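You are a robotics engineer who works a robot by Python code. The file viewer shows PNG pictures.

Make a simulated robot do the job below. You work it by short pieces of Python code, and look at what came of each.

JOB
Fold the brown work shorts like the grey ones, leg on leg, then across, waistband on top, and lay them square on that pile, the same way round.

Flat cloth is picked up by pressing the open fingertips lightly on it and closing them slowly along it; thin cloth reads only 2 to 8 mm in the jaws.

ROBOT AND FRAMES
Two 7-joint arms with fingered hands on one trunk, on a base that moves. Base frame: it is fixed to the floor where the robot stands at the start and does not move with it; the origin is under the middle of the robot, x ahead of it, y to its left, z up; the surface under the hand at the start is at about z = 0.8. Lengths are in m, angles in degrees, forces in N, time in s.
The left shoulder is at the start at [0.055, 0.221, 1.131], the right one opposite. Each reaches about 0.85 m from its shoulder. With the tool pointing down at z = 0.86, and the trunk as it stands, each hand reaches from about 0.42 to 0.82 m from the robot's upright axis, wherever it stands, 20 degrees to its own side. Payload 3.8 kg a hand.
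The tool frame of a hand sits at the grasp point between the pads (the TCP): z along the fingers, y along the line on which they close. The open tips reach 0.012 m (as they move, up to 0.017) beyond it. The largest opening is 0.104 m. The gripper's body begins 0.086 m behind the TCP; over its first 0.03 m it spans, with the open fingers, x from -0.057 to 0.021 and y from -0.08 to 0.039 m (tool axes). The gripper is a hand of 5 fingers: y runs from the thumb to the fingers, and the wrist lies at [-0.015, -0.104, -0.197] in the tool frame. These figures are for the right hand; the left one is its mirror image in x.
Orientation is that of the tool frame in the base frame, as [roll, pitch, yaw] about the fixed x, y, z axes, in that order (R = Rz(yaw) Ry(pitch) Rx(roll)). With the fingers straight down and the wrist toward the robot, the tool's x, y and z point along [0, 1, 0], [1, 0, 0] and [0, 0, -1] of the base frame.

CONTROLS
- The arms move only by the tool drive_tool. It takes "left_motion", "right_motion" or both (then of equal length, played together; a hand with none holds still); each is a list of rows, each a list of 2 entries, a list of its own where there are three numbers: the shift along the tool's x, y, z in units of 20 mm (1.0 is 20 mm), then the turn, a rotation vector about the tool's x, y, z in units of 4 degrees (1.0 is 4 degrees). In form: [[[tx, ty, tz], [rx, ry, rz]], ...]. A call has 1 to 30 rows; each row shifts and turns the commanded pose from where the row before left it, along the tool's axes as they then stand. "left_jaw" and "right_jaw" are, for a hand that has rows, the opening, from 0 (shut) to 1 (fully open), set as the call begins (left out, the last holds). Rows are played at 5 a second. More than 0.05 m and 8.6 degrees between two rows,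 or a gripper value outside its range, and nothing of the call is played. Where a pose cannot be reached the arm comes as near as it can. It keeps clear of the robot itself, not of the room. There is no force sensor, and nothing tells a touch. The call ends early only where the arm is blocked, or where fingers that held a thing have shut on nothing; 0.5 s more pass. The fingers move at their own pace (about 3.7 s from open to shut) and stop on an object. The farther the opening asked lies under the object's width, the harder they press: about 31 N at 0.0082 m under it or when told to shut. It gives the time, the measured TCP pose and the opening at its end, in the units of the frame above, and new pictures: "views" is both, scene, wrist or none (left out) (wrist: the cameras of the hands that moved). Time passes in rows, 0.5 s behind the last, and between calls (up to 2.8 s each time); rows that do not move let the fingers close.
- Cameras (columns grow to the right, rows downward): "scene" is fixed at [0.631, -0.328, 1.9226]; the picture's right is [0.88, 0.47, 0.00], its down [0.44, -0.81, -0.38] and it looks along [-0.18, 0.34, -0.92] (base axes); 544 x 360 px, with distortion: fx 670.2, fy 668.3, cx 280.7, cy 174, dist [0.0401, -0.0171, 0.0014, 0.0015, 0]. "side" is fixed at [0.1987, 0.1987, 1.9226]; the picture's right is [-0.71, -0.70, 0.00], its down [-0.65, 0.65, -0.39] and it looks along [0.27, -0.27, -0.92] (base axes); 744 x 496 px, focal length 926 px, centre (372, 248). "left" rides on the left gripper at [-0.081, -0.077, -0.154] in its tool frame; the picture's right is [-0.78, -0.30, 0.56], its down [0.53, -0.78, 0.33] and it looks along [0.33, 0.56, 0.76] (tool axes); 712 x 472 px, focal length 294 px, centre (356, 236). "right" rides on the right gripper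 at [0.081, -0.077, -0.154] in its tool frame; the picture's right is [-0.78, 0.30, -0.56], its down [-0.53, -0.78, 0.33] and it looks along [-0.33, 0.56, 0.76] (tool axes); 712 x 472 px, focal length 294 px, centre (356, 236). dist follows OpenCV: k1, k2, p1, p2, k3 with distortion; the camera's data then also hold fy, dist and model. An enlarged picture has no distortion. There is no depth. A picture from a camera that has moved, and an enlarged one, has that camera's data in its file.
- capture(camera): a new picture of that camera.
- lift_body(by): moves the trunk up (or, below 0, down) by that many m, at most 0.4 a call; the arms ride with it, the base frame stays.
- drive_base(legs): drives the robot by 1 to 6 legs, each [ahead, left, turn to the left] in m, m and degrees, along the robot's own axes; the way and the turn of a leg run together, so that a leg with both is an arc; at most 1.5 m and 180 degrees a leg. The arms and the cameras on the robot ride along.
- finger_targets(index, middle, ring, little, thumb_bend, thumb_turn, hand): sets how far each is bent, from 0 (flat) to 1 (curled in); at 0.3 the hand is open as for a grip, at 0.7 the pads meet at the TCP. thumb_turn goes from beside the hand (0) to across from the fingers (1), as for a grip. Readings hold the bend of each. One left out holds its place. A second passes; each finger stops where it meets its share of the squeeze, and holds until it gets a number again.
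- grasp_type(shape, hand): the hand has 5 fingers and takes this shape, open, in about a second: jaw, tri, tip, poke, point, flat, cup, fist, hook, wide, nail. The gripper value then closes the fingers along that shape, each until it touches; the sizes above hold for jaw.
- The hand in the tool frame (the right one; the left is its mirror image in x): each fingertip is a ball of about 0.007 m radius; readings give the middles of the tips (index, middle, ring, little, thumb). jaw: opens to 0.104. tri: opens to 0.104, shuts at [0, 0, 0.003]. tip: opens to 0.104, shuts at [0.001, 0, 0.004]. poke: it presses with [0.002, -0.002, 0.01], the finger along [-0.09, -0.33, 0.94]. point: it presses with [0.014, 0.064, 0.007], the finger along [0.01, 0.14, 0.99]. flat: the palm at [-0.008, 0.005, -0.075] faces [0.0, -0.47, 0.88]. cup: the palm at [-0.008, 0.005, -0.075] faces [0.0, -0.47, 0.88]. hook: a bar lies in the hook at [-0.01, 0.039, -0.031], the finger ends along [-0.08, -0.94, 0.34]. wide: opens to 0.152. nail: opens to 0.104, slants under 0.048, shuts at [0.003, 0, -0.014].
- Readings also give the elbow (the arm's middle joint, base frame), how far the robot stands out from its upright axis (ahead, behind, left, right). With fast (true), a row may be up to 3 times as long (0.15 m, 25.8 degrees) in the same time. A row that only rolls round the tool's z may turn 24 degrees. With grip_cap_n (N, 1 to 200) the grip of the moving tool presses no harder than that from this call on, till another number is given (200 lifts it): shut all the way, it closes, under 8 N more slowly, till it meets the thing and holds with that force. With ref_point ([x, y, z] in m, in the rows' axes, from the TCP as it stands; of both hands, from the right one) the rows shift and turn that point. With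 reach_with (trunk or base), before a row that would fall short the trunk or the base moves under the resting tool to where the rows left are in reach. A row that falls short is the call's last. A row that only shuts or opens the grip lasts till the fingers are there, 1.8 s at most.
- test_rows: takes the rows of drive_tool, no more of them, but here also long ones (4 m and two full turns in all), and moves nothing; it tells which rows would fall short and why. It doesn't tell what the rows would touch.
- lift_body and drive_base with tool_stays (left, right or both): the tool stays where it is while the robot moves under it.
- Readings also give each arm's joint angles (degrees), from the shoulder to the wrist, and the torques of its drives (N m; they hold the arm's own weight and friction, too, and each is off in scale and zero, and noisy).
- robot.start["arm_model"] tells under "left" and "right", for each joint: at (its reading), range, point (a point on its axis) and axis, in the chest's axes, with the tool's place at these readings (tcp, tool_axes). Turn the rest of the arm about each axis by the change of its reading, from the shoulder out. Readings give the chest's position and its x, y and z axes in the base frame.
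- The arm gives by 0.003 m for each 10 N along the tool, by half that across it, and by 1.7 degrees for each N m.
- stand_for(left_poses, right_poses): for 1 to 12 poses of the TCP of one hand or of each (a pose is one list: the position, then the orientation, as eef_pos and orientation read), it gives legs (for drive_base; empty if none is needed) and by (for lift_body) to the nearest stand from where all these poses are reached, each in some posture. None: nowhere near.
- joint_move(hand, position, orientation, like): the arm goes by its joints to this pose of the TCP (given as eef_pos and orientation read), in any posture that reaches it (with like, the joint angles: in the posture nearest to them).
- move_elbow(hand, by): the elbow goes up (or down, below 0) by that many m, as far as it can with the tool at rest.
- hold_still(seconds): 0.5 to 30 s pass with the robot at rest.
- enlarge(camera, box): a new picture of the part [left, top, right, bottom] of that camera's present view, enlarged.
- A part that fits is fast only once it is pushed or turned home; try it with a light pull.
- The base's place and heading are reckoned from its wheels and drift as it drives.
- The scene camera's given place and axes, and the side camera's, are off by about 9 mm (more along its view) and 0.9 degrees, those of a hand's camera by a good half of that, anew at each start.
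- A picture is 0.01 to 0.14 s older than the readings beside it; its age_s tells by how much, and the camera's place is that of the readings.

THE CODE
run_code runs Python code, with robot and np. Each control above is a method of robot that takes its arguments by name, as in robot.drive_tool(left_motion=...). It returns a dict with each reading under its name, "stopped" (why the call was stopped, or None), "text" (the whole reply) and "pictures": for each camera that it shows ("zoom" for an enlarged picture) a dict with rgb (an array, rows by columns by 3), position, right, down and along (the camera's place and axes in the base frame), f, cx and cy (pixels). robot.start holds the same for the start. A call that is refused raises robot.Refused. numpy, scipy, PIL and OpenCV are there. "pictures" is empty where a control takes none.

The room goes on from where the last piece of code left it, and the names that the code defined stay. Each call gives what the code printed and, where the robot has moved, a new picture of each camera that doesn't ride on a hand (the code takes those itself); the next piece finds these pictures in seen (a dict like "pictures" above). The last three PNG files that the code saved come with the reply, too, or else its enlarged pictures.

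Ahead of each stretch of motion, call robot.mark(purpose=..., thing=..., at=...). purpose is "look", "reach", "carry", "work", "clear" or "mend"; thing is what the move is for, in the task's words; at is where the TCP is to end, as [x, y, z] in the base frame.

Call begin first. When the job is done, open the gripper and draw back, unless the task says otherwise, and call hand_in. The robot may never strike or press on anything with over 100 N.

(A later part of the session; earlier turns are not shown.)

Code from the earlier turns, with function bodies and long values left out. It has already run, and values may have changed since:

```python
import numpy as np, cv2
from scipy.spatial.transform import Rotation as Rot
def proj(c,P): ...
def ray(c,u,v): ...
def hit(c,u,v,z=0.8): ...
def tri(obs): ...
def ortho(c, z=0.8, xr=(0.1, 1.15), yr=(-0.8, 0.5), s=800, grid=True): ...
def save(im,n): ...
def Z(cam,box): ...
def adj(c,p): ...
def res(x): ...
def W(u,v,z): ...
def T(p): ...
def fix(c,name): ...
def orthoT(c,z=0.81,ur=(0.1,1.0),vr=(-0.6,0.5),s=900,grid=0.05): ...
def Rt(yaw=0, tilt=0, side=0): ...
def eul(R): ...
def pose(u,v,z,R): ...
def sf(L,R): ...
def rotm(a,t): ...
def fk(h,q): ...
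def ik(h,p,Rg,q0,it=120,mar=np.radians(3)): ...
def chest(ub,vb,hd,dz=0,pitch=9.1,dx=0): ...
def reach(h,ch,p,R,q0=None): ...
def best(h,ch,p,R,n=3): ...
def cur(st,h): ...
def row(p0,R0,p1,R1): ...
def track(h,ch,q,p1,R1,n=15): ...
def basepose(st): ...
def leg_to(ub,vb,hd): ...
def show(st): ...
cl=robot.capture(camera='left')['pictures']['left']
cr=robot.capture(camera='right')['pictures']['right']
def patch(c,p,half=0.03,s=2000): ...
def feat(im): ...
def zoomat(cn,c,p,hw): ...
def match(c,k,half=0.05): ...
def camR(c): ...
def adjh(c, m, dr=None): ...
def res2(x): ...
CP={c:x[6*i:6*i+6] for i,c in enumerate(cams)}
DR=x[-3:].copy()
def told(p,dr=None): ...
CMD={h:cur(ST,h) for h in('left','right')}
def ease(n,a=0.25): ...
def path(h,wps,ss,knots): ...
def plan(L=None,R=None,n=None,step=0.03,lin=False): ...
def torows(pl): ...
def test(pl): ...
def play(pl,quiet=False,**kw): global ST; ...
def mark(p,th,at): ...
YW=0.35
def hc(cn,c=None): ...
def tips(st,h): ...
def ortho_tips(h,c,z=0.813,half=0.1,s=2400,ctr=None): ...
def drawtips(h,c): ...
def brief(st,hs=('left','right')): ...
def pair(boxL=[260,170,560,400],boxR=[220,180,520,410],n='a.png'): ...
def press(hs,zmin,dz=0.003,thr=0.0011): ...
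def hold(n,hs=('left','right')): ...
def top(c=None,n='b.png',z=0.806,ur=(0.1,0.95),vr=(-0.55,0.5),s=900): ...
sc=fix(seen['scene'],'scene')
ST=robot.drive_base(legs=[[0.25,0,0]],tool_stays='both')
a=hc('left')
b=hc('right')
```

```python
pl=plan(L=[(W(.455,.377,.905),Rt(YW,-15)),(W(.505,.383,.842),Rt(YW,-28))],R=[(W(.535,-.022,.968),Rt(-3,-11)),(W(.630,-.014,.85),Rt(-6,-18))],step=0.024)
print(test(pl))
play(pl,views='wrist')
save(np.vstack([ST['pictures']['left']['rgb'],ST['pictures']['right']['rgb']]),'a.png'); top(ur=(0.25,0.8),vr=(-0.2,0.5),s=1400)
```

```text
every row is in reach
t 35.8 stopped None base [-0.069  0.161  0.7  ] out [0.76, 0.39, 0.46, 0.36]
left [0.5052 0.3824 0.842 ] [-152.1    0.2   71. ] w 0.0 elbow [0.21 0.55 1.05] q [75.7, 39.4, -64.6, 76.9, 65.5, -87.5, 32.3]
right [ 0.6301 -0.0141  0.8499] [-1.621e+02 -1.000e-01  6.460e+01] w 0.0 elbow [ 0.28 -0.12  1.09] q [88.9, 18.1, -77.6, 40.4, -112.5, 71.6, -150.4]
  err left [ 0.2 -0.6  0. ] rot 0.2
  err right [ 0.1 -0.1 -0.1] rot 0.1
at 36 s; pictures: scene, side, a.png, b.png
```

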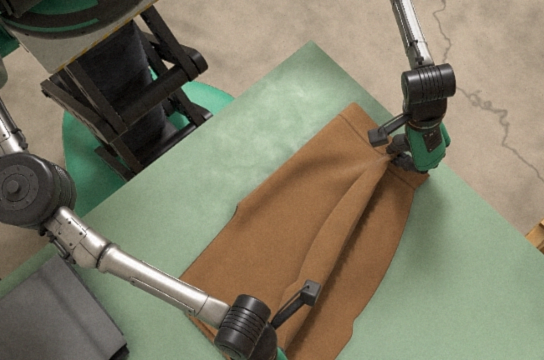

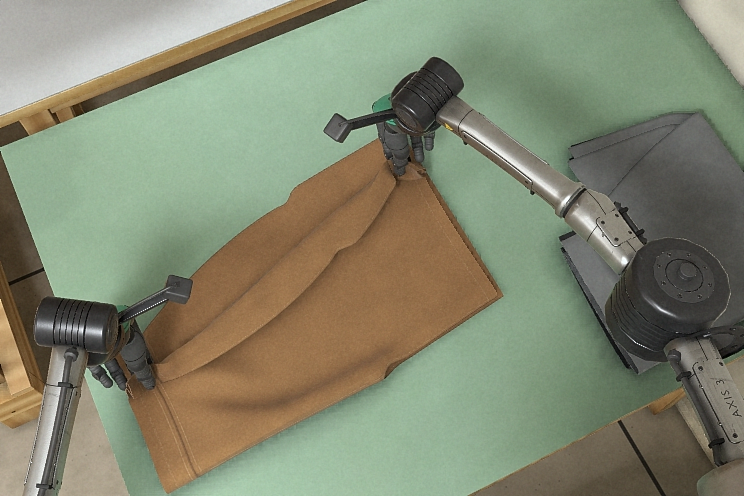

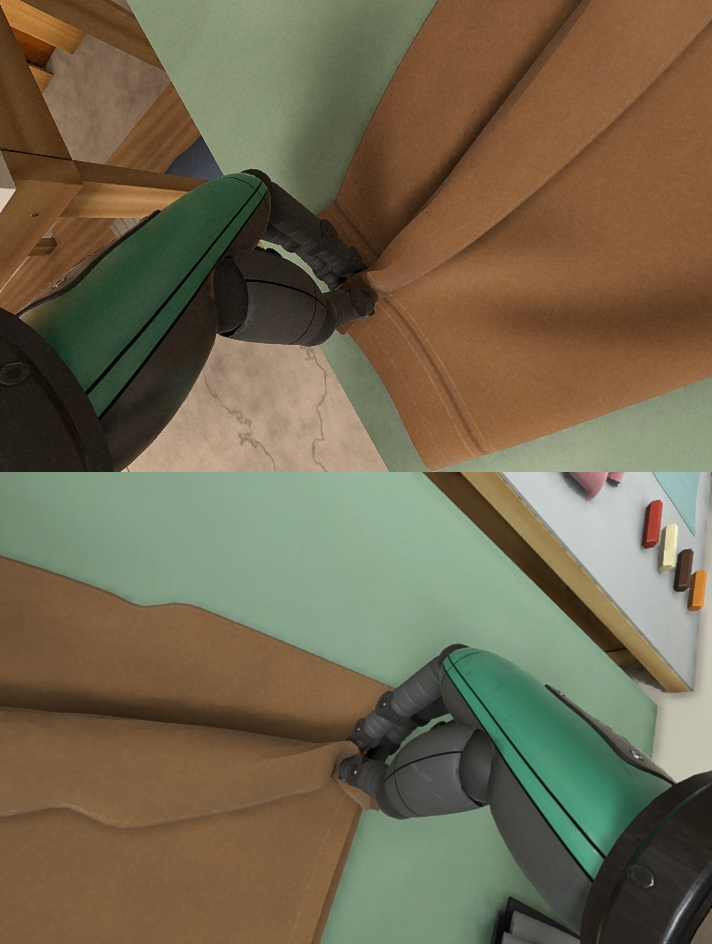

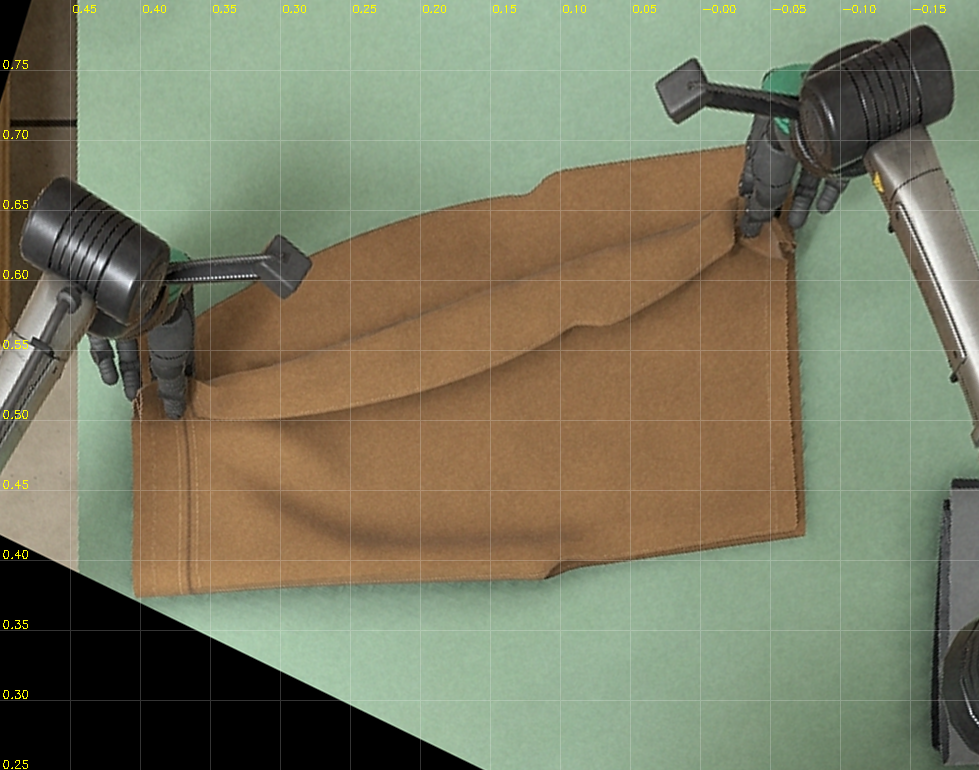

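```python
plA=plan(L=[(W(.507,.383,.836),Rt(YW,-26))],R=[(W(.632,-.014,.843),Rt(-6,-17))],n=4,lin=True)
keep=dict(CMD)
for h in plA: CMD[h]=plA[h][-1]
plB=plan(L=[(W(.585,.383,.836),Rt(YW,-6)),(W(.615,.383,.90),Rt(YW,4))],R=[(W(.705,-.014,.846),Rt(-8,3)),(W(.725,-.014,.91),Rt(-10,10))],step=0.02)
CMD.update(keep)
pl={h:plA[h]+plB[h] for h in plA}
t=test(pl); print(len(pl['left']),t)
if 'every row' in t:
    mark('clear','brown work shorts, let go and roll the edge out',W(.725,-.014,.91))
    play(pl,left_jaw=0.35,right_jaw=0.35,views='wrist')
    save(np.vstack([ST['pictures']['left']['rgb'],ST['pictures']['right']['rgb']]),'a.png'); top(ur=(0.25,0.8),vr=(-0.2,0.5),s=1400)
```

```text
14 every row is in reach
t 39.5 stopped None base [-0.069  0.161  0.7  ] out [0.84, 0.39, 0.47, 0.36]
left [0.6148 0.384  0.9004] [ 1.759e+02 -1.000e-01  7.080e+01] w 0.0384 elbow [0.21 0.56 1.06] q [77.5, 41.2, -64.4, 80.5, 47.8, -64.0, 38.1]
right [ 0.7248 -0.014   0.9096] [170.2   0.2  60.8] w 0.0361 elbow [ 0.28 -0.12  1.1 ] q [92.6, 17.0, -83.7, 41.3, -129.4, 51.6, -133.7]
  err left [-0.2  1.   0.4] rot 0.2
  err right [-0.2 -0.  -0.4] rot 0.3
at 40 s; pictures: scene, side, a.png, b.png
```

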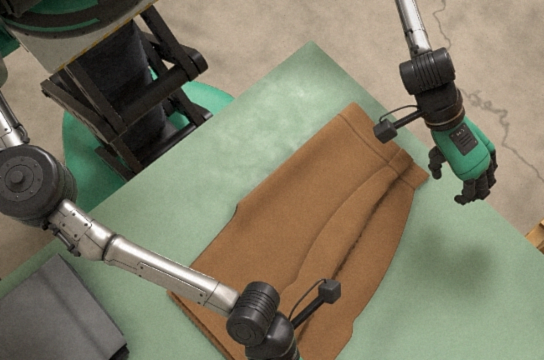

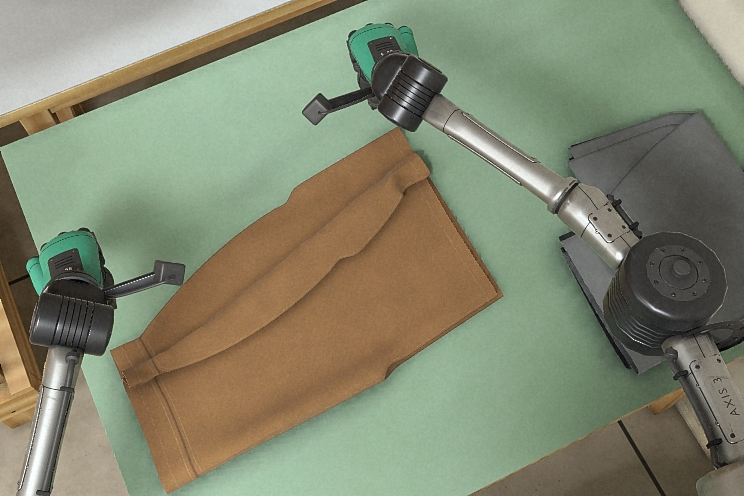

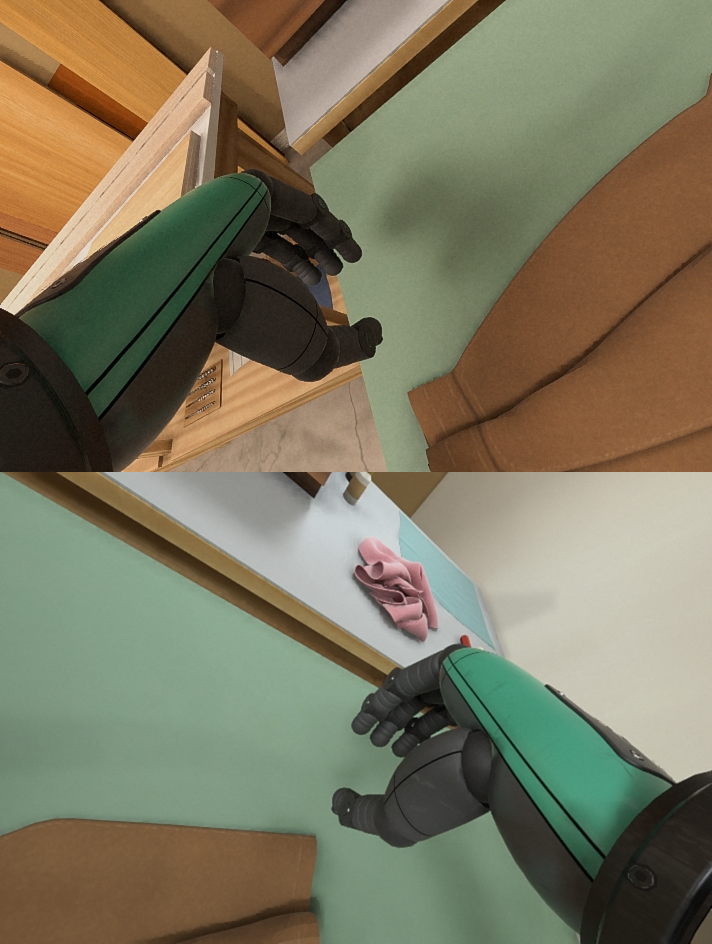

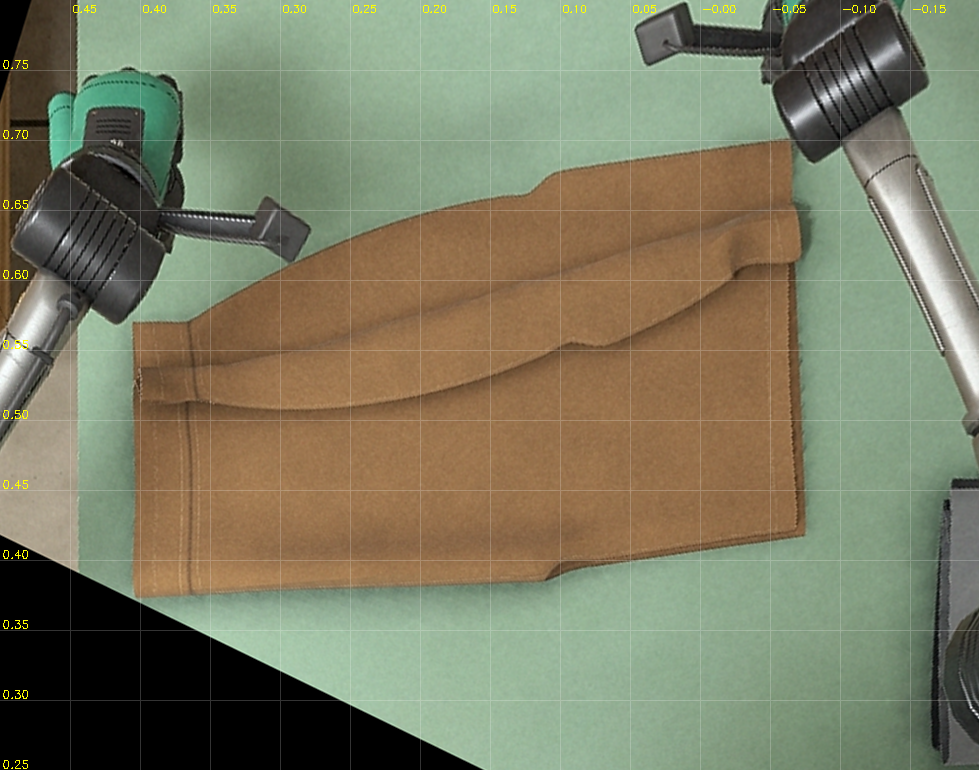

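```python
a=Z('side',[300,120,480,280]); b=Z('side',[90,290,290,430])
save(np.vstack([a['rgb'],b['rgb']]),'a.png')
c=Z('scene',[260,100,450,290]); d=Z('scene',[350,120,440,200])
save(np.vstack([c['rgb'],d['rgb']]),'b.png')
zs=fix(Z('side',[90,110,520,496]),'side'); zc=fix(Z('scene',[160,90,450,360]),'scene')
kw=dict(z=0.82,ur=(0.42,0.72),vr=(-0.12,0.45),s=1800,grid=0.02)
save(np.vstack([orthoT(zs,**kw),orthoT(zc,**kw)]),'c.png')
```

```text
at 40 s; pictures: a.png, b.png, c.png
```

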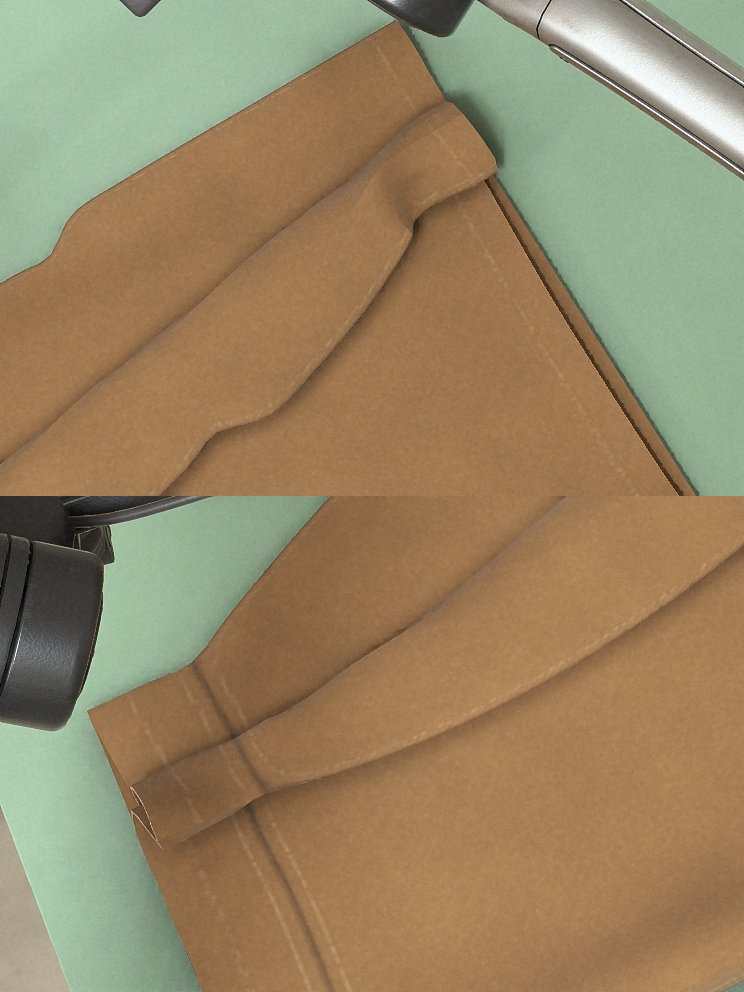

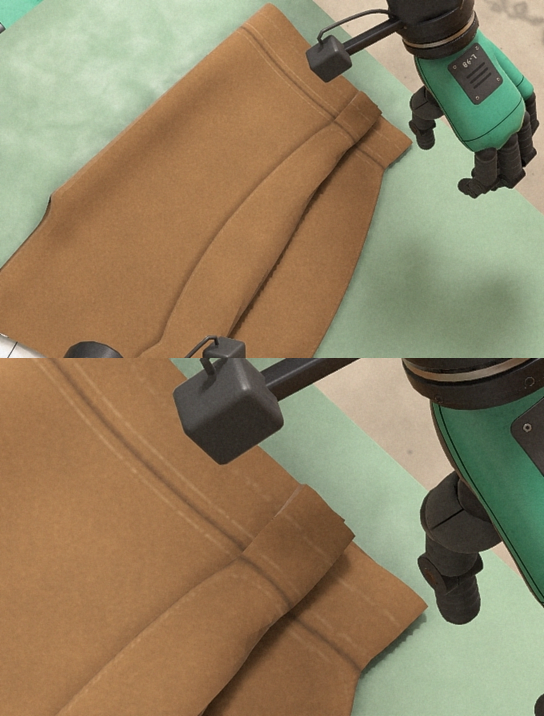

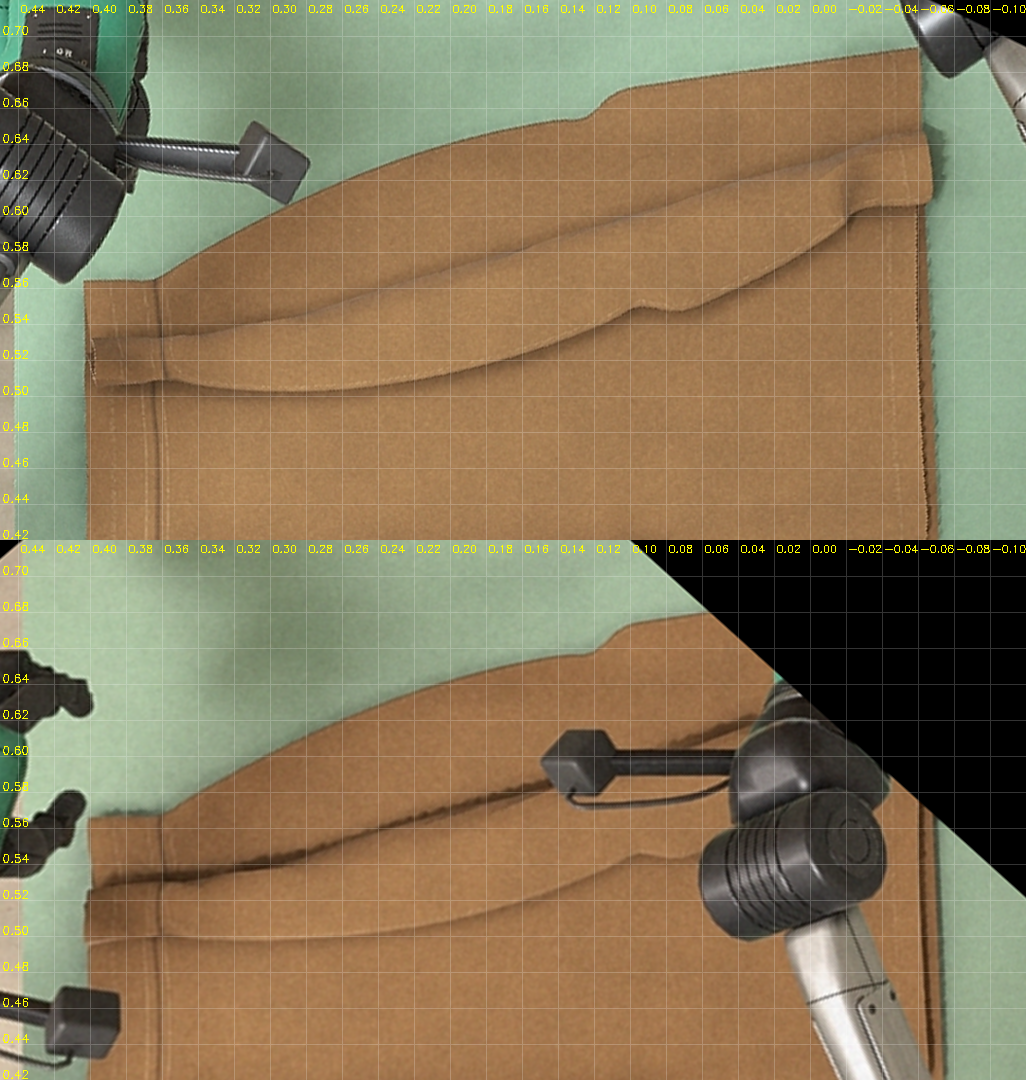

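```python
THB=np.array([0,-0.049,0.003])
def tp(u,v,zb,R): return (W(u,v,zb+0.007)-R@THB,R)
RL=Rt(5,25); RR=Rt(0,25)
pl=plan(L=[tp(.49,.32,.87,Rt(3,18)),tp(.478,.305,.809,RL)],R=[tp(.555,.03,.875,Rt(-3,20)),tp(.54,.04,.816,RR)],step=0.025)
t=test(pl); print(len(pl['left']),t)
if 'every row' in t:
    mark('mend','turned-back edge of the brown shorts',pl['right'][-1][0])
    play(pl,left_jaw=0.8,right_jaw=0.8,views='wrist'); brief(ST)
    print(T(tips(ST,'left')[4]),T(tips(ST,'right')[4]))
    pair([250,200,560,450],[200,200,510,450])
```

```text
10 every row is in reach
t 42.0 stopped None base [-0.069  0.161  0.7  ] out [0.71, 0.39, 0.49, 0.45]
left [0.5205 0.3082 0.8394] [154.9   0.   75.8] w 0.0812 elbow [0.16 0.58 1.  ] q [59.3, 47.5, -72.0, 112.3, 0.9, -67.7, 79.7]
right [0.5832 0.0392 0.8466] [154.8   0.   70.8] w 0.0844 elbow [ 0.25 -0.2   1.16] q [109.1, 34.5, -127.9, 99.0, -164.4, 52.1, -68.4]
  err left [-0.5 -0.6 -0. ] rot 0.2
  err right [ 0.  -0.8  0.2] rot 0.3
left cmdz 0.8394 err [-0.5 -0.6 -0. ] rot [-0.1  0.1 -0.2] w 0.0812 tipz [4.3, 3.2, 0.4, -14.9, 3.3] tq [12.42, 2.08, 6.0, 3.1, -1.01, 0.26, -0.18]
right cmdz 0.8464 err [ 0.  -0.8  0.2] rot [-0.2  0.1 -0.2] w 0.0844 tipz [4.2, 3.9, 0.9, -14.7, 2.4] tq [16.18, -1.23, 7.3, -1.75, -0.77, 0.59, 0.02]
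[0.47639089 0.30356743 0.81498955] [0.53841518 0.03938069 0.82288398]
at 42 s; pictures: scene, side, a.png
```

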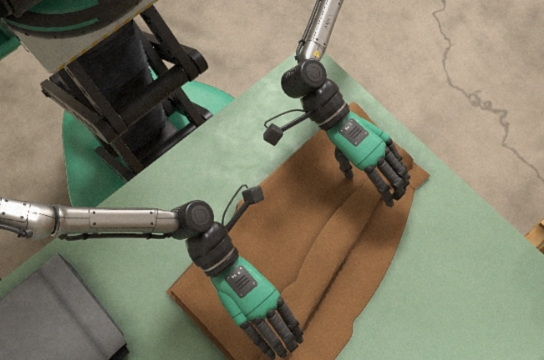

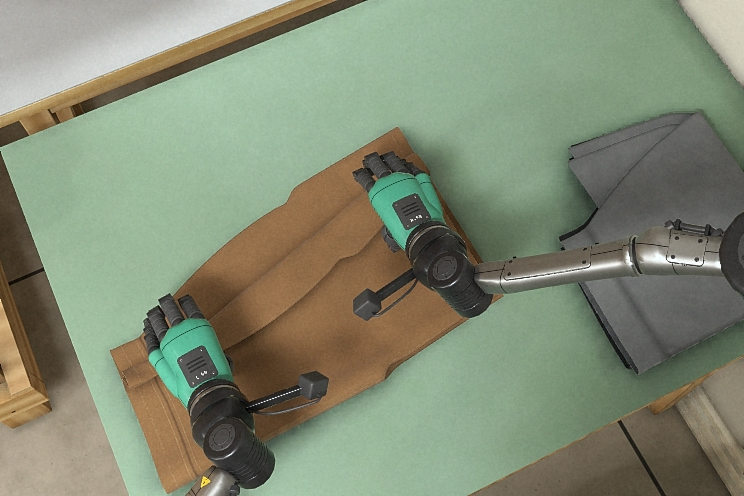

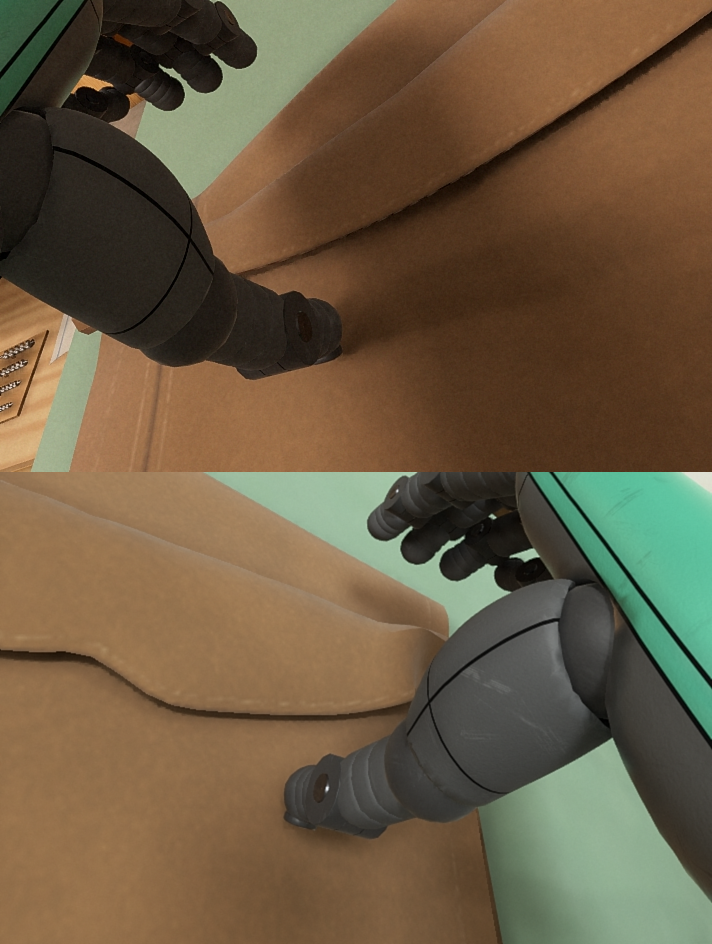

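```python
pl=plan(L=[tp(.495,.308,.8065,RL),tp(.545,.318,.808,Rt(5,22))],R=[tp(.557,.043,.813,RR),tp(.61,.052,.815,Rt(0,22))],step=0.012)
t=test(pl); print(len(pl['left']),t)
if 'every row' in t:
    play(pl); brief(ST)
    pair([250,150,600,450],[170,150,520,450]); top(ur=(0.25,0.8),vr=(-0.2,0.5),s=1400)
```

```text
8 every row is in reach
t 44.0 stopped None base [-0.069  0.161  0.7  ] out [0.78, 0.39, 0.47, 0.4]
left [0.5889 0.3226 0.8363] [ 1.58e+02 -1.00e-01  7.56e+01] w 0.0814 elbow [0.19 0.56 1.01] q [65.2, 41.4, -71.2, 95.8, 10.0, -59.4, 72.4]
right [0.655  0.0523 0.8429] [158.   -0.3  70.8] w 0.0844 elbow [ 0.27 -0.16  1.15] q [106.0, 24.1, -126.1, 76.9, -151.3, 39.9, -77.9]
  err left [-0.3  0.8  0.2] rot 0.1
  err right [ 0.7  0.3 -0.2] rot 0.4
left cmdz 0.8361 err [-0.3  0.8  0.2] rot [-0.   0.1  0. ] w 0.0814 tipz [4.3, 3.2, 0.4, -14.9, 3.3] tq [14.2, 1.13, 6.37, 2.43, -1.0, 0.39, -0.13]
right cmdz 0.8431 err [ 0.7  0.3 -0.2] rot [ 0.   0.4 -0.1] w 0.0844 tipz [4.2, 3.9, 0.9, -14.7, 2.4] tq [18.17, -0.12, 6.74, -2.65, -0.78, 0.37, 0.12]
at 44 s; pictures: scene, side, a.png, b.png
```

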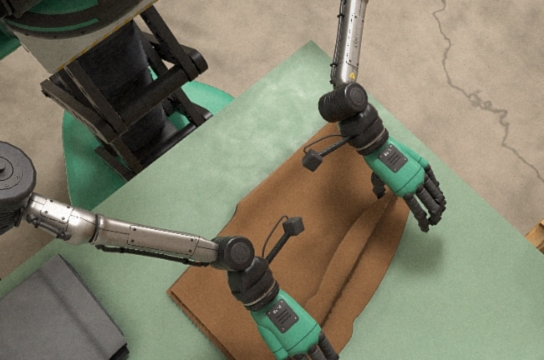

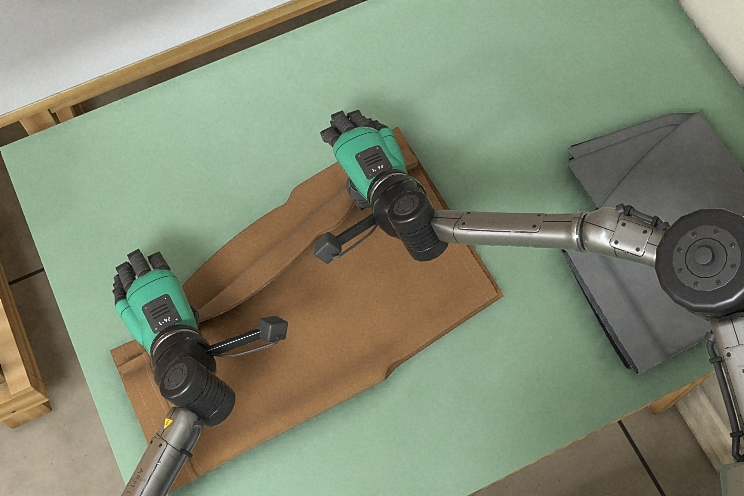

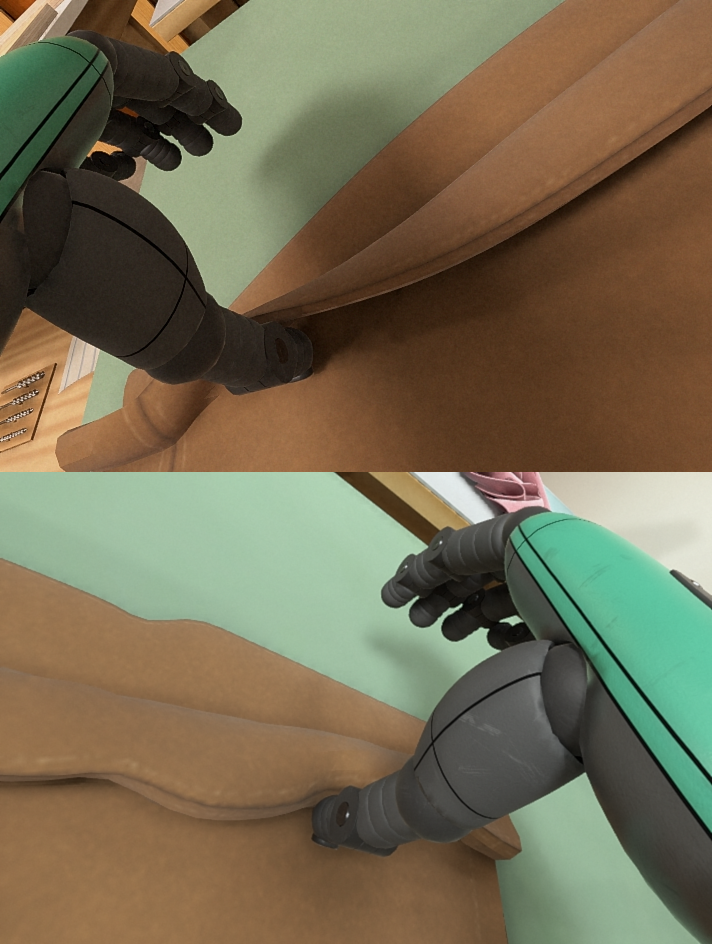

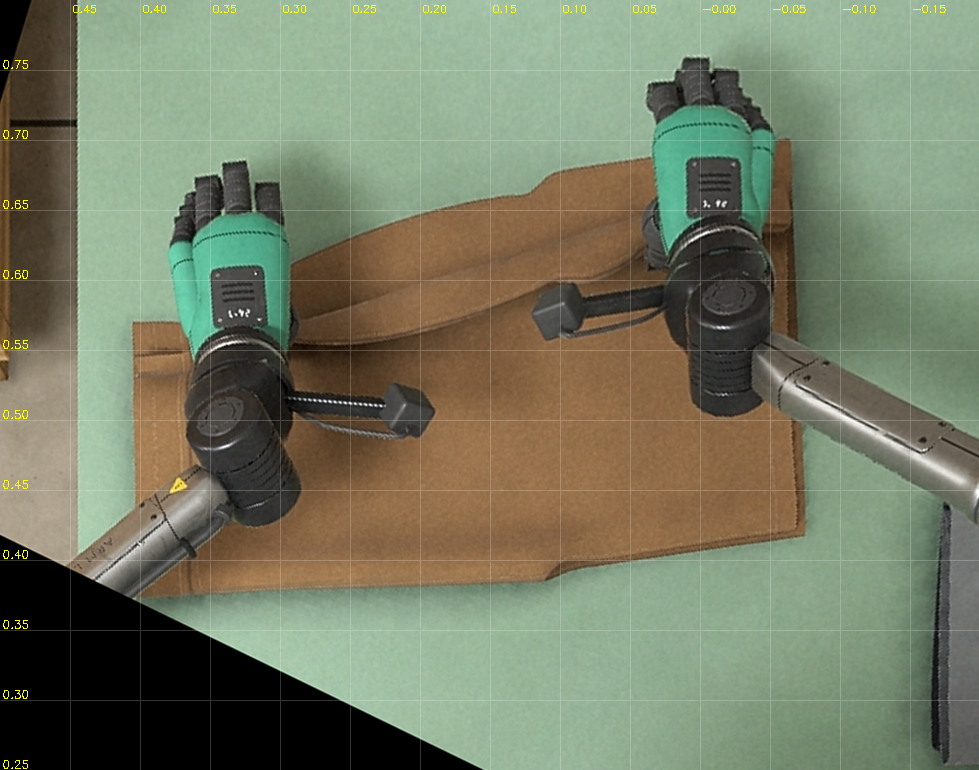

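```python
pl=plan(L=[tp(.615,.325,.809,Rt(5,20)),tp(.64,.325,.86,Rt(0,15))],R=[tp(.70,.055,.817,Rt(0,20)),tp(.715,.055,.868,Rt(-5,15))],step=0.016)
t=test(pl); print(len(pl['left']),t)
if 'every row' in t:
    play(pl,views='wrist')
    save(np.vstack([ST['pictures']['left']['rgb'],ST['pictures']['right']['rgb']]),'a.png'); top(ur=(0.25,0.8),vr=(-0.2,0.5),s=1400)
```

```text
12 right hand would fall short: row 9, 10 (row 9: the arm is stretched; short by 0.004 m and 0.0 degrees; the last pose is in reach with the trunk moved by -0.15 m; with reach_with the robot looks for a place from which the rows are in reach)
at 44 s; pictures: scene, side
```

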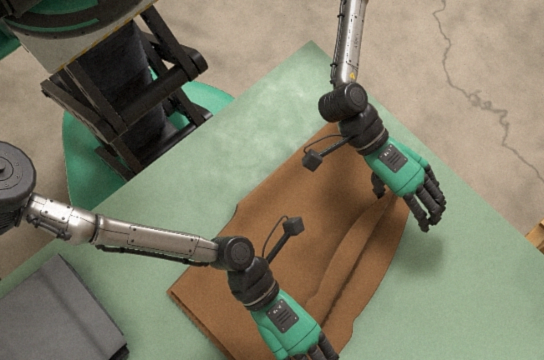

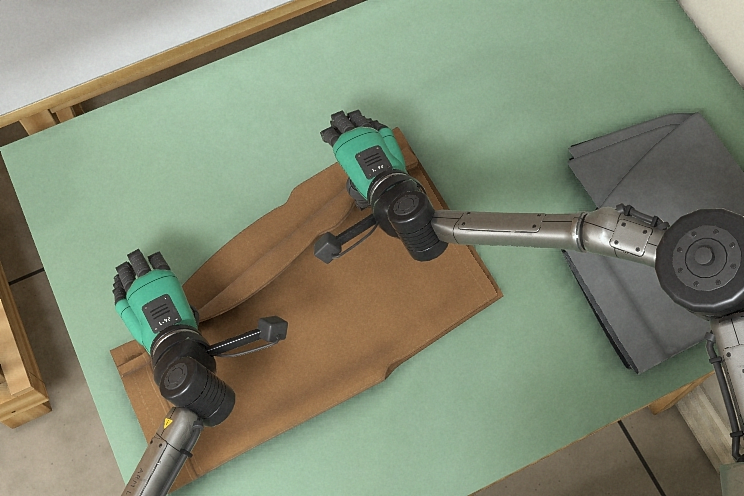

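```python
pl=plan(L=[tp(.615,.325,.809,Rt(5,20)),tp(.635,.325,.86,Rt(0,18))],R=[tp(.698,.05,.817,Rt(0,22)),tp(.708,.05,.868,Rt(-3,22))],step=0.016)
t=test(pl); print(len(pl['left']),t)
if 'every row' in t:
    play(pl,views='wrist')
    save(np.vstack([ST['pictures']['left']['rgb'],ST['pictures']['right']['rgb']]),'a.png'); top(ur=(0.25,0.8),vr=(-0.2,0.5),s=1400)
```

```text
12 every row is in reach
t 47.0 stopped None base [-0.069  0.161  0.7  ] out [0.88, 0.39, 0.42, 0.36]
left [0.6807 0.3256 0.8844] [1.618e+02 1.000e-01 7.080e+01] w 0.0814 elbow [0.24 0.51 1.04] q [78.0, 30.5, -70.6, 70.0, 30.8, -49.1, 50.6]
right [0.7526 0.0471 0.8962] [158.    0.2  67.6] w 0.0844 elbow [ 0.28 -0.08  1.12] q [100.2, 8.8, -118.2, 38.3, -122.6, 30.8, -112.1]
  err left [ 0.   0.6 -0.6] rot 0.3
  err right [ 0.4 -0.6  0.1] rot 0.2
at 47 s; pictures: scene, side, a.png, b.png
```

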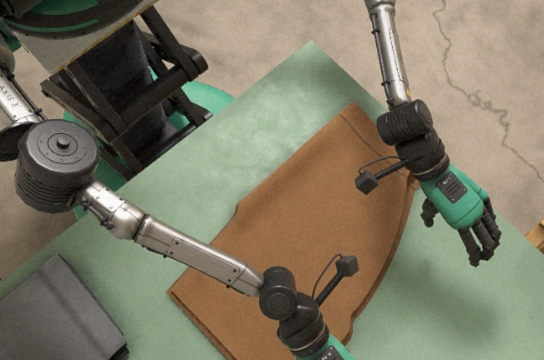

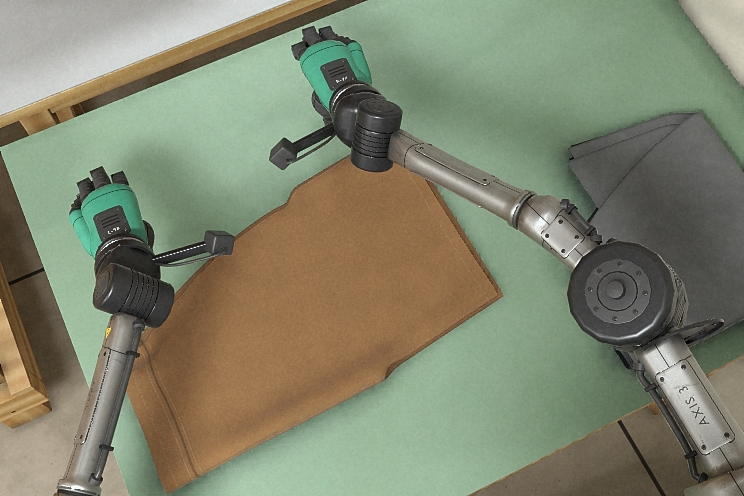

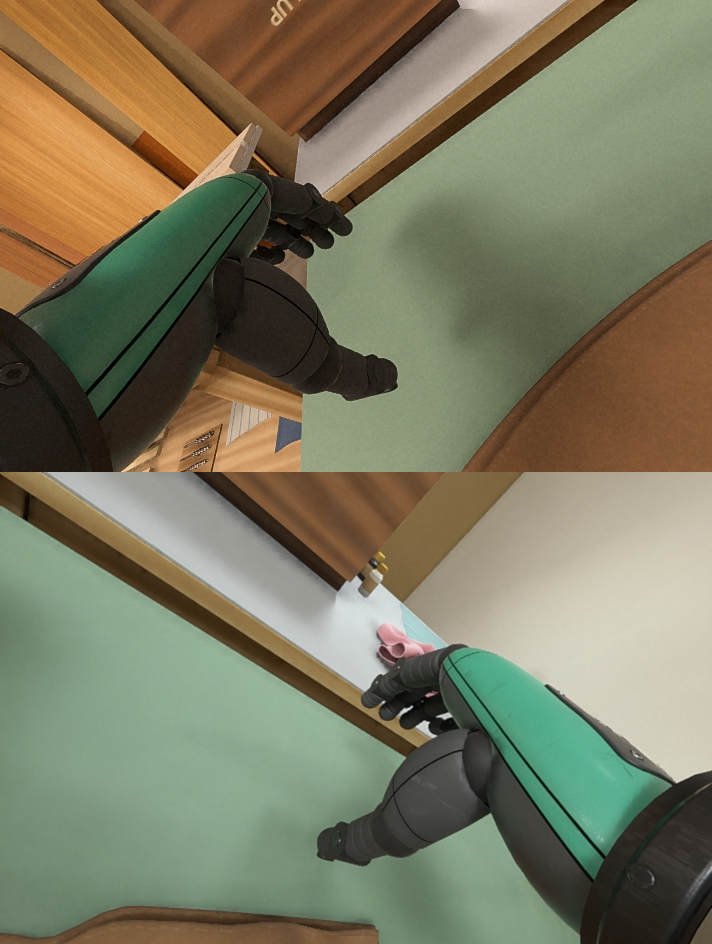

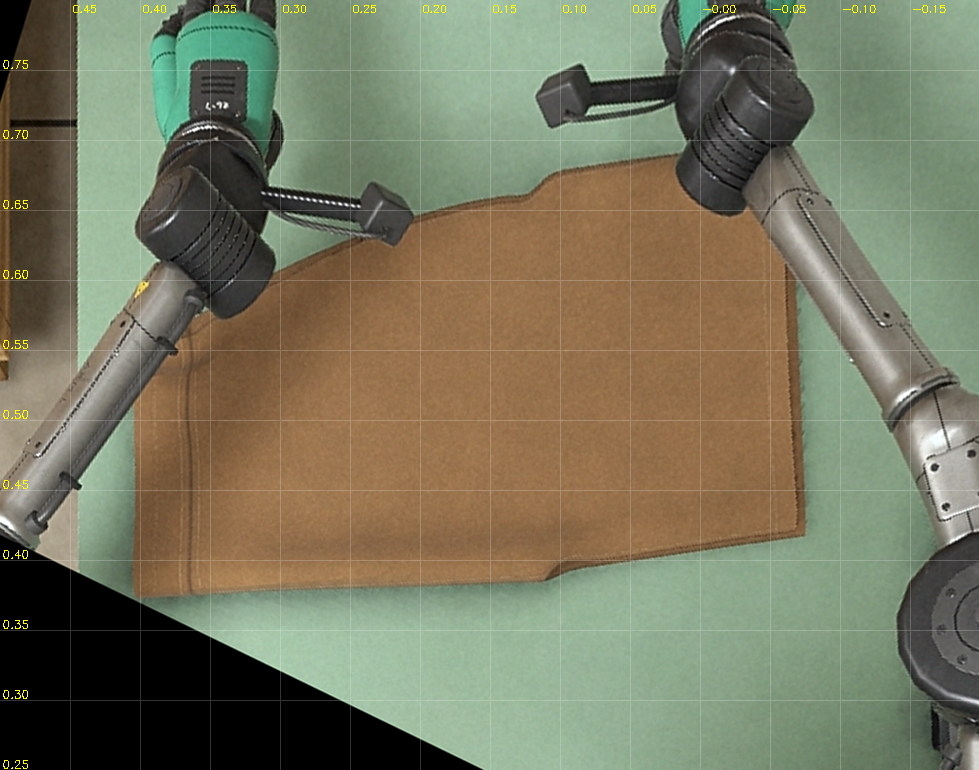

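```python
def relp(pr,B,B0=None):
    B0=B0 or basepose(ST); Rz=Rot.from_euler('z',B0[2]-B[2],degrees=True).as_matrix()
    return (W(B0[0],B0[1],0)+Rz@(pr[0]-W(B[0],B[1],0)),Rz@pr[1])
def testlong(Ls,Rs):
    out={}
    for h,ps in(('left',Ls),('right',Rs)):
        P=[CMD[h]]+ps; out[h+'_motion']=[row(*a,*b) for a,b in zip(P,P[1:])]
    t=robot.test_rows(**out)['text']; return '\n'.join(l[:260] for l in t.split('\n') if 'fingertips' not in l)
for B2,B3 in(((-0.07,0.24,-30),(-0.04,0.10,-57)),((-0.09,0.28,-36),(-0.04,0.09,-54))):
  for yr in(-70,-80):
    Lp=[relp((W(.64,.15,z),Rt(-88)),B2) for z in(0.92,0.81,1.13)]; Rp=[relp((W(.42,.14,z),Rt(yr)),B2) for z in(0.92,0.82,1.13)]
    Lp+=[relp(p,B3) for p in((W(.50,-.15,1.14),Rt(-90)),(W(.50,-.425,.87),Rt(-90,-10)))]
    Rp+=[relp(p,B3) for p in((W(.28,-.15,1.14),Rt(yr-2)),(W(.28,-.425,.87),Rt(yr-2,-10)))]
    print(B2,B3,yr,testlong(Lp,Rp))
    for h,ps in(('left',Lp),('right',Rp)):
        q=np.radians(ST[h+'_joint angles']); ch=(np.array(ST['chest position']),np.array(ST['chest axes']).T)
        for i,p in enumerate(ps):
            q,e,pts=track(h,ch,q,*p,n=10); B=B2 if i<3 else B3
            el=T(relp((pts[3],np.eye(3)),basepose(ST),B)[0])
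            if i in(1,2,3,4): print('   ',h,i,np.degrees(q).round(0),round(e,3),el.round(2))
```

```text
(-0.07, 0.24, -30) (-0.04, 0.1, -57) -70 left hand would fall short: row 5 (row 5: the arm is stretched; short by 0.007 m and 0.0 degrees; the last pose is in reach with the trunk moved by -0.15 m; with reach_with the robot looks for a place from which the rows are in reach)
    left 1 [ 76.  38. -65.  47. 102. -64. -61.] 0.0 [0.37 0.42 1.05]
    left 2 [111.  30. -64.  32.  98. -93. -51.] 0.0 [0.38 0.38 1.2 ]
    left 3 [103.  72. -60.  98. 100. -87.  -4.] 0.0 [0.46 0.22 1.15]
    left 4 [ 93.   5. -73.  11.  86. -63. -31.] 0.005 [ 0.33 -0.08  1.11]
    right 1 [  97.  -20. -108.   64. -115.   95.  -53.] 0.0 [ 0.16 -0.    1.11]
    right 2 [130. -20. -90.  54. -95. 112. -73.] 0.001 [0.13 0.02 1.27]
    right 3 [132.  -2. -81.  91. -93. 108. -74.] 0.0 [-0.03 -0.25  1.29]
    right 4 [ 102.   15. -103.   74. -111.   73. -101.] 0.0 [-0.08 -0.34  1.14]
(-0.07, 0.24, -30) (-0.04, 0.1, -57) -80 left hand would fall short: row 5 (row 5: the arm is stretched; short by 0.007 m and 0.0 degrees; the last pose is in reach with the trunk moved by -0.15 m; with reach_with the robot looks for a place from which the rows are in reach)
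right hand would fall short: row 3 (row 3: joint 2, 6 at its end (1 is at the shoulder); short by 0.023 m and 0.0 degrees; another posture of the arm reaches the last pose; with reach_with the robot looks for a place from which the rows are in reach)
    left 1 [ 76.  38. -65.  47. 102. -64. -61.] 0.0 [0.37 0.42 1.05]
    left 2 [111.  30. -64.  32.  98. -93. -51.] 0.0 [0.38 0.38 1.2 ]
    left 3 [103.  72. -60.  98. 100. -87.  -4.] 0.0 [0.46 0.22 1.15]
    left 4 [ 93.   5. -73.  11.  86. -63. -31.] 0.005 [ 0.33 -0.08  1.11]
    right 1 [  81.  -20.  -90.   59. -138.  109.  -54.] 0.006 [0.15 0.   1.05]
    right 2 [134. -20. -96.  54. -86. 112. -64.] 0.016 [0.12 0.02 1.28]
    right 3 [139.  -5. -87.  87. -85. 107. -67.] 0.0 [-0.03 -0.22  1.31]
    right 4 [ 108.   11. -111.   72. -104.   73.  -90.] 0.0 [-0.06 -0.33  1.16]
(-0.09, 0.28, -36) (-0.04, 0.09, -54) -70 left hand would fall short: row 5 (row 5: the arm is stretched; short by 0.011 m and 0.0 degrees; the last pose is in reach with the trunk moved by -0.15 m; with reach_with the robot looks for a place from which the rows are in reach)
right hand would fall short: row 3 (row 3: joint 2 at its end (1 is at the shoulder); short by 0.066 m and 0.0 degrees; another posture of the arm reaches the last pose; with reach_with the robot looks for a place from which the rows are in reach)
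    left 1 [ 77.  39. -63.  41. 102. -64. -62.] 0.0 [0.37 0.42 1.05]
    left 2 [114.  28. -65.  19.  96. -93. -55.] 0.0 [0.36 0.36 1.21]
    left 3 [103.  69. -60.  97. 100. -87.  -4.] 0.0 [0.46 0.22 1.15]
    left 4 [ 93.   3. -73.  11.  86. -63. -32.] 0.007 [ 0.33 -0.07  1.11]
    right 1 [  81.  -20.  -90.   59. -142.  100.  -69.] 0.009 [0.1  0.02 1.05]
    right 2 [129. -20. -90.  53. -98. 106. -79.] 0.019 [0.09 0.04 1.26]
    right 3 [132.  -1. -81.  93. -92. 110. -72.] 0.0 [-0.02 -0.26  1.29]
    right 4 [ 103.   20. -103.   80. -111.   74.  -97.] 0.0 [-0.08 -0.36  1.14]
(-0.09, 0.28, -36) (-0.04, 0.09, -54) -80 left hand would fall short: row 5 (row 5: the arm is stretched; short by 0.011 m and 0.0 degrees; the last pose is in reach with the trunk moved by -0.15 m; with reach_with the robot looks for a place from which the rows are in reach)
right hand would fall short: row 1, 2, 3 (row 1: joint 2 at its end (1 is at the shoulder); short by 0.021 m and 2.0 degrees; another posture of the arm reaches the last pose; with reach_with the robot looks for a place from which the rows are in reach)
    left 1 [ 77.  39. -63.  41. 102. -64. -62.] 0.0 [0.37 0.42 1.05]
    left 2 [114.  28. -65.  19.  96. -93. -55.] 0.0 [0.36 0.36 1.21]
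    left 3 [103.  69. -60.  97. 100. -87.  -4.] 0.0 [0.46 0.22 1.15]
    left 4 [ 93.   3. -73.  11.  86. -63. -32.] 0.007 [ 0.33 -0.07  1.11]
    right 1 [  81.  -20.  -90.   58. -139.  103.  -61.] 0.024 [0.1  0.02 1.05]
    right 2 [ 127.  -20.  -87.   53. -100.  112.  -71.] 0.033 [0.09 0.03 1.26]
    right 3 [135.  -4. -84.  89. -87. 112. -64.] 0.0 [-0.01 -0.25  1.3 ]
    right 4 [ 106.   17. -107.   78. -108.   76.  -87.] 0.0 [-0.07 -0.35  1.15]
at 47 s; pictures: scene, side
```

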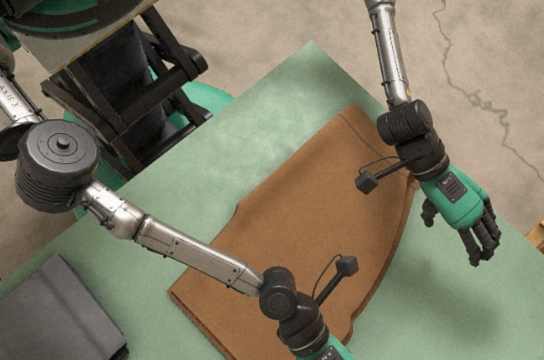

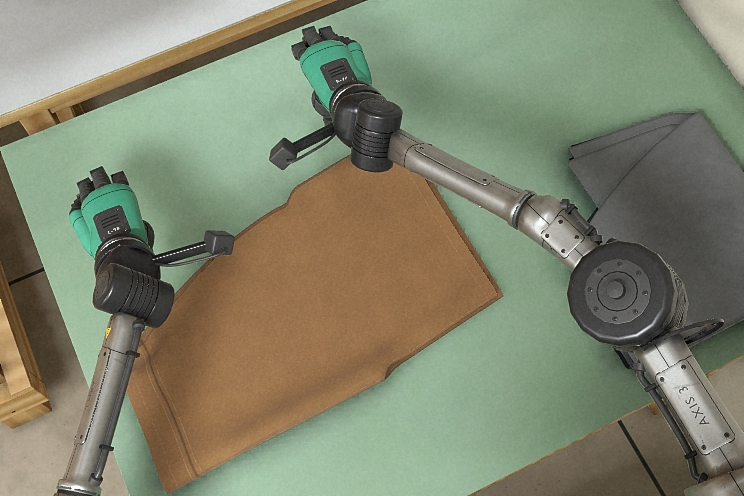

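```python
ch=(np.array(ST['chest position']),np.array(ST['chest axes']).T)
qL=np.radians(ST['left_joint angles']); qR=np.radians(ST['right_joint angles'])
for vb in(0.17,0.22,0.27,0.32):
    ub=0.257-np.sqrt(0.375**2-(0.383-vb)**2)
    for hd in(-12,-18,-24,-30):
        B=(ub,vb,hd); o=[]
        for s in(0,8):
            q,e,_=track('left',ch,qL,*relp((W(.64,.15,.81),Rt(-88,0,s)),B),n=8); o.append(('L',s,int(np.degrees(q[3])),int(e*1000)))
        for yr in(-55,-70):
            q,e,_=track('right',ch,qR,*relp((W(.42,.14,.82),Rt(yr)),B),n=8); o.append(('R',yr,int(np.degrees(q[1])),int(np.degrees(q[5])),int(e*1000)))
        print(np.round(B,3),o)
```

```text
[ -0.052   0.17  -12.   ] [('L', 0, 10, 0), ('L', 8, 43, 0), ('R', -55, -3, 96, 0), ('R', -70, -6, 102, 0)]
[ -0.052   0.17  -18.   ] [('L', 0, 41, 0), ('L', 8, 56, 0), ('R', -55, -10, 94, 0), ('R', -70, -14, 101, 0)]
[ -0.052   0.17  -24.   ] [('L', 0, 53, 0), ('L', 8, 65, 0), ('R', -55, -17, 93, 0), ('R', -70, -20, 109, 0)]
[ -0.052   0.17  -30.   ] [('L', 0, 62, 0), ('L', 8, 72, 0), ('R', -55, -20, 105, 5), ('R', -70, -20, 111, 32)]
[ -0.081   0.22  -12.   ] [('L', 0, 22, 36), ('L', 8, 16, 12), ('R', -55, 3, 91, 0), ('R', -70, 0, 98, 0)]
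[ -0.081   0.22  -18.   ] [('L', 0, 18, 26), ('L', 8, 30, 0), ('R', -55, -4, 90, 0), ('R', -70, -8, 97, 0)]
[ -0.081   0.22  -24.   ] [('L', 0, 24, 0), ('L', 8, 47, 0), ('R', -55, -11, 88, 0), ('R', -70, -16, 96, 0)]
[ -0.081   0.22  -30.   ] [('L', 0, 43, 0), ('L', 8, 57, 0), ('R', -55, -19, 87, 0), ('R', -70, -20, 105, 9)]
[ -0.101   0.27  -12.   ] [('L', 0, 22, 66), ('L', 8, 5, 45), ('R', -55, 9, 87, 0), ('R', -70, 5, 95, 0)]
[ -0.101   0.27  -18.   ] [('L', 0, 5, 46), ('L', 8, 5, 24), ('R', -55, 1, 86, 0), ('R', -70, -2, 94, 0)]
[ -0.101   0.27  -24.   ] [('L', 0, 5, 26), ('L', 8, 10, 1), ('R', -55, -6, 84, 0), ('R', -70, -11, 92, 0)]
[ -0.101   0.27  -30.   ] [('L', 0, 10, 5), ('L', 8, 39, 0), ('R', -55, -14, 83, 0), ('R', -70, -20, 91, 0)]
[ -0.113   0.32  -12.   ] [('L', 0, 5, 93), ('L', 8, 5, 74), ('R', -55, 16, 84, 0), ('R', -70, 12, 91, 0)]
[ -0.113   0.32  -18.   ] [('L', 0, 5, 72), ('L', 8, 5, 51), ('R', -55, 7, 82, 0), ('R', -70, 3, 90, 0)]
[ -0.113   0.32  -24.   ] [('L', 0, 5, 51), ('L', 8, 5, 30), ('R', -55, 0, 81, 0), ('R', -70, -5, 89, 0)]
[ -0.113   0.32  -30.   ] [('L', 0, 22, 30), ('L', 8, 10, 6), ('R', -55, -8, 79, 0), ('R', -70, -14, 87, 0)]
at 47 s; pictures: none, as the robot has not moved
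```

```python
mark('reach','brown work shorts, both ends of the cross fold line',W(.42,.14,.82))
lg=leg_to(-0.062,0.165,-20); print(lg)
ST=robot.drive_base(legs=[lg]); show(ST)
for h in CMD: CMD[h]=cur(ST,h)
top(ur=(0.2,0.8),vr=(-0.3,0.5),s=1250)
save(Z('side',[90,300,230,400])['rgb'],'a.png')
```

```text
[0.0061151049722283305, 0.005611519858906188, -20.7]
t 48.6 stopped None base [ -0.056   0.164 -19.8  ] out [0.88, 0.39, 0.42, 0.36]
left [0.6987 0.0597 0.8851] [1.618e+02 1.000e-01 5.050e+01] w 0.0814 elbow [0.35 0.39 1.04] q [78.0, 30.5, -70.6, 70.2, 30.7, -49.3, 50.7]
right [ 0.6698 -0.2256  0.896 ] [158.    0.2  47.3] w 0.0844 elbow [ 0.19 -0.18  1.12] q [100.1, 8.7, -118.2, 38.3, -122.6, 30.8, -112.1]
at 49 s; pictures: scene, side, b.png, a.png
```

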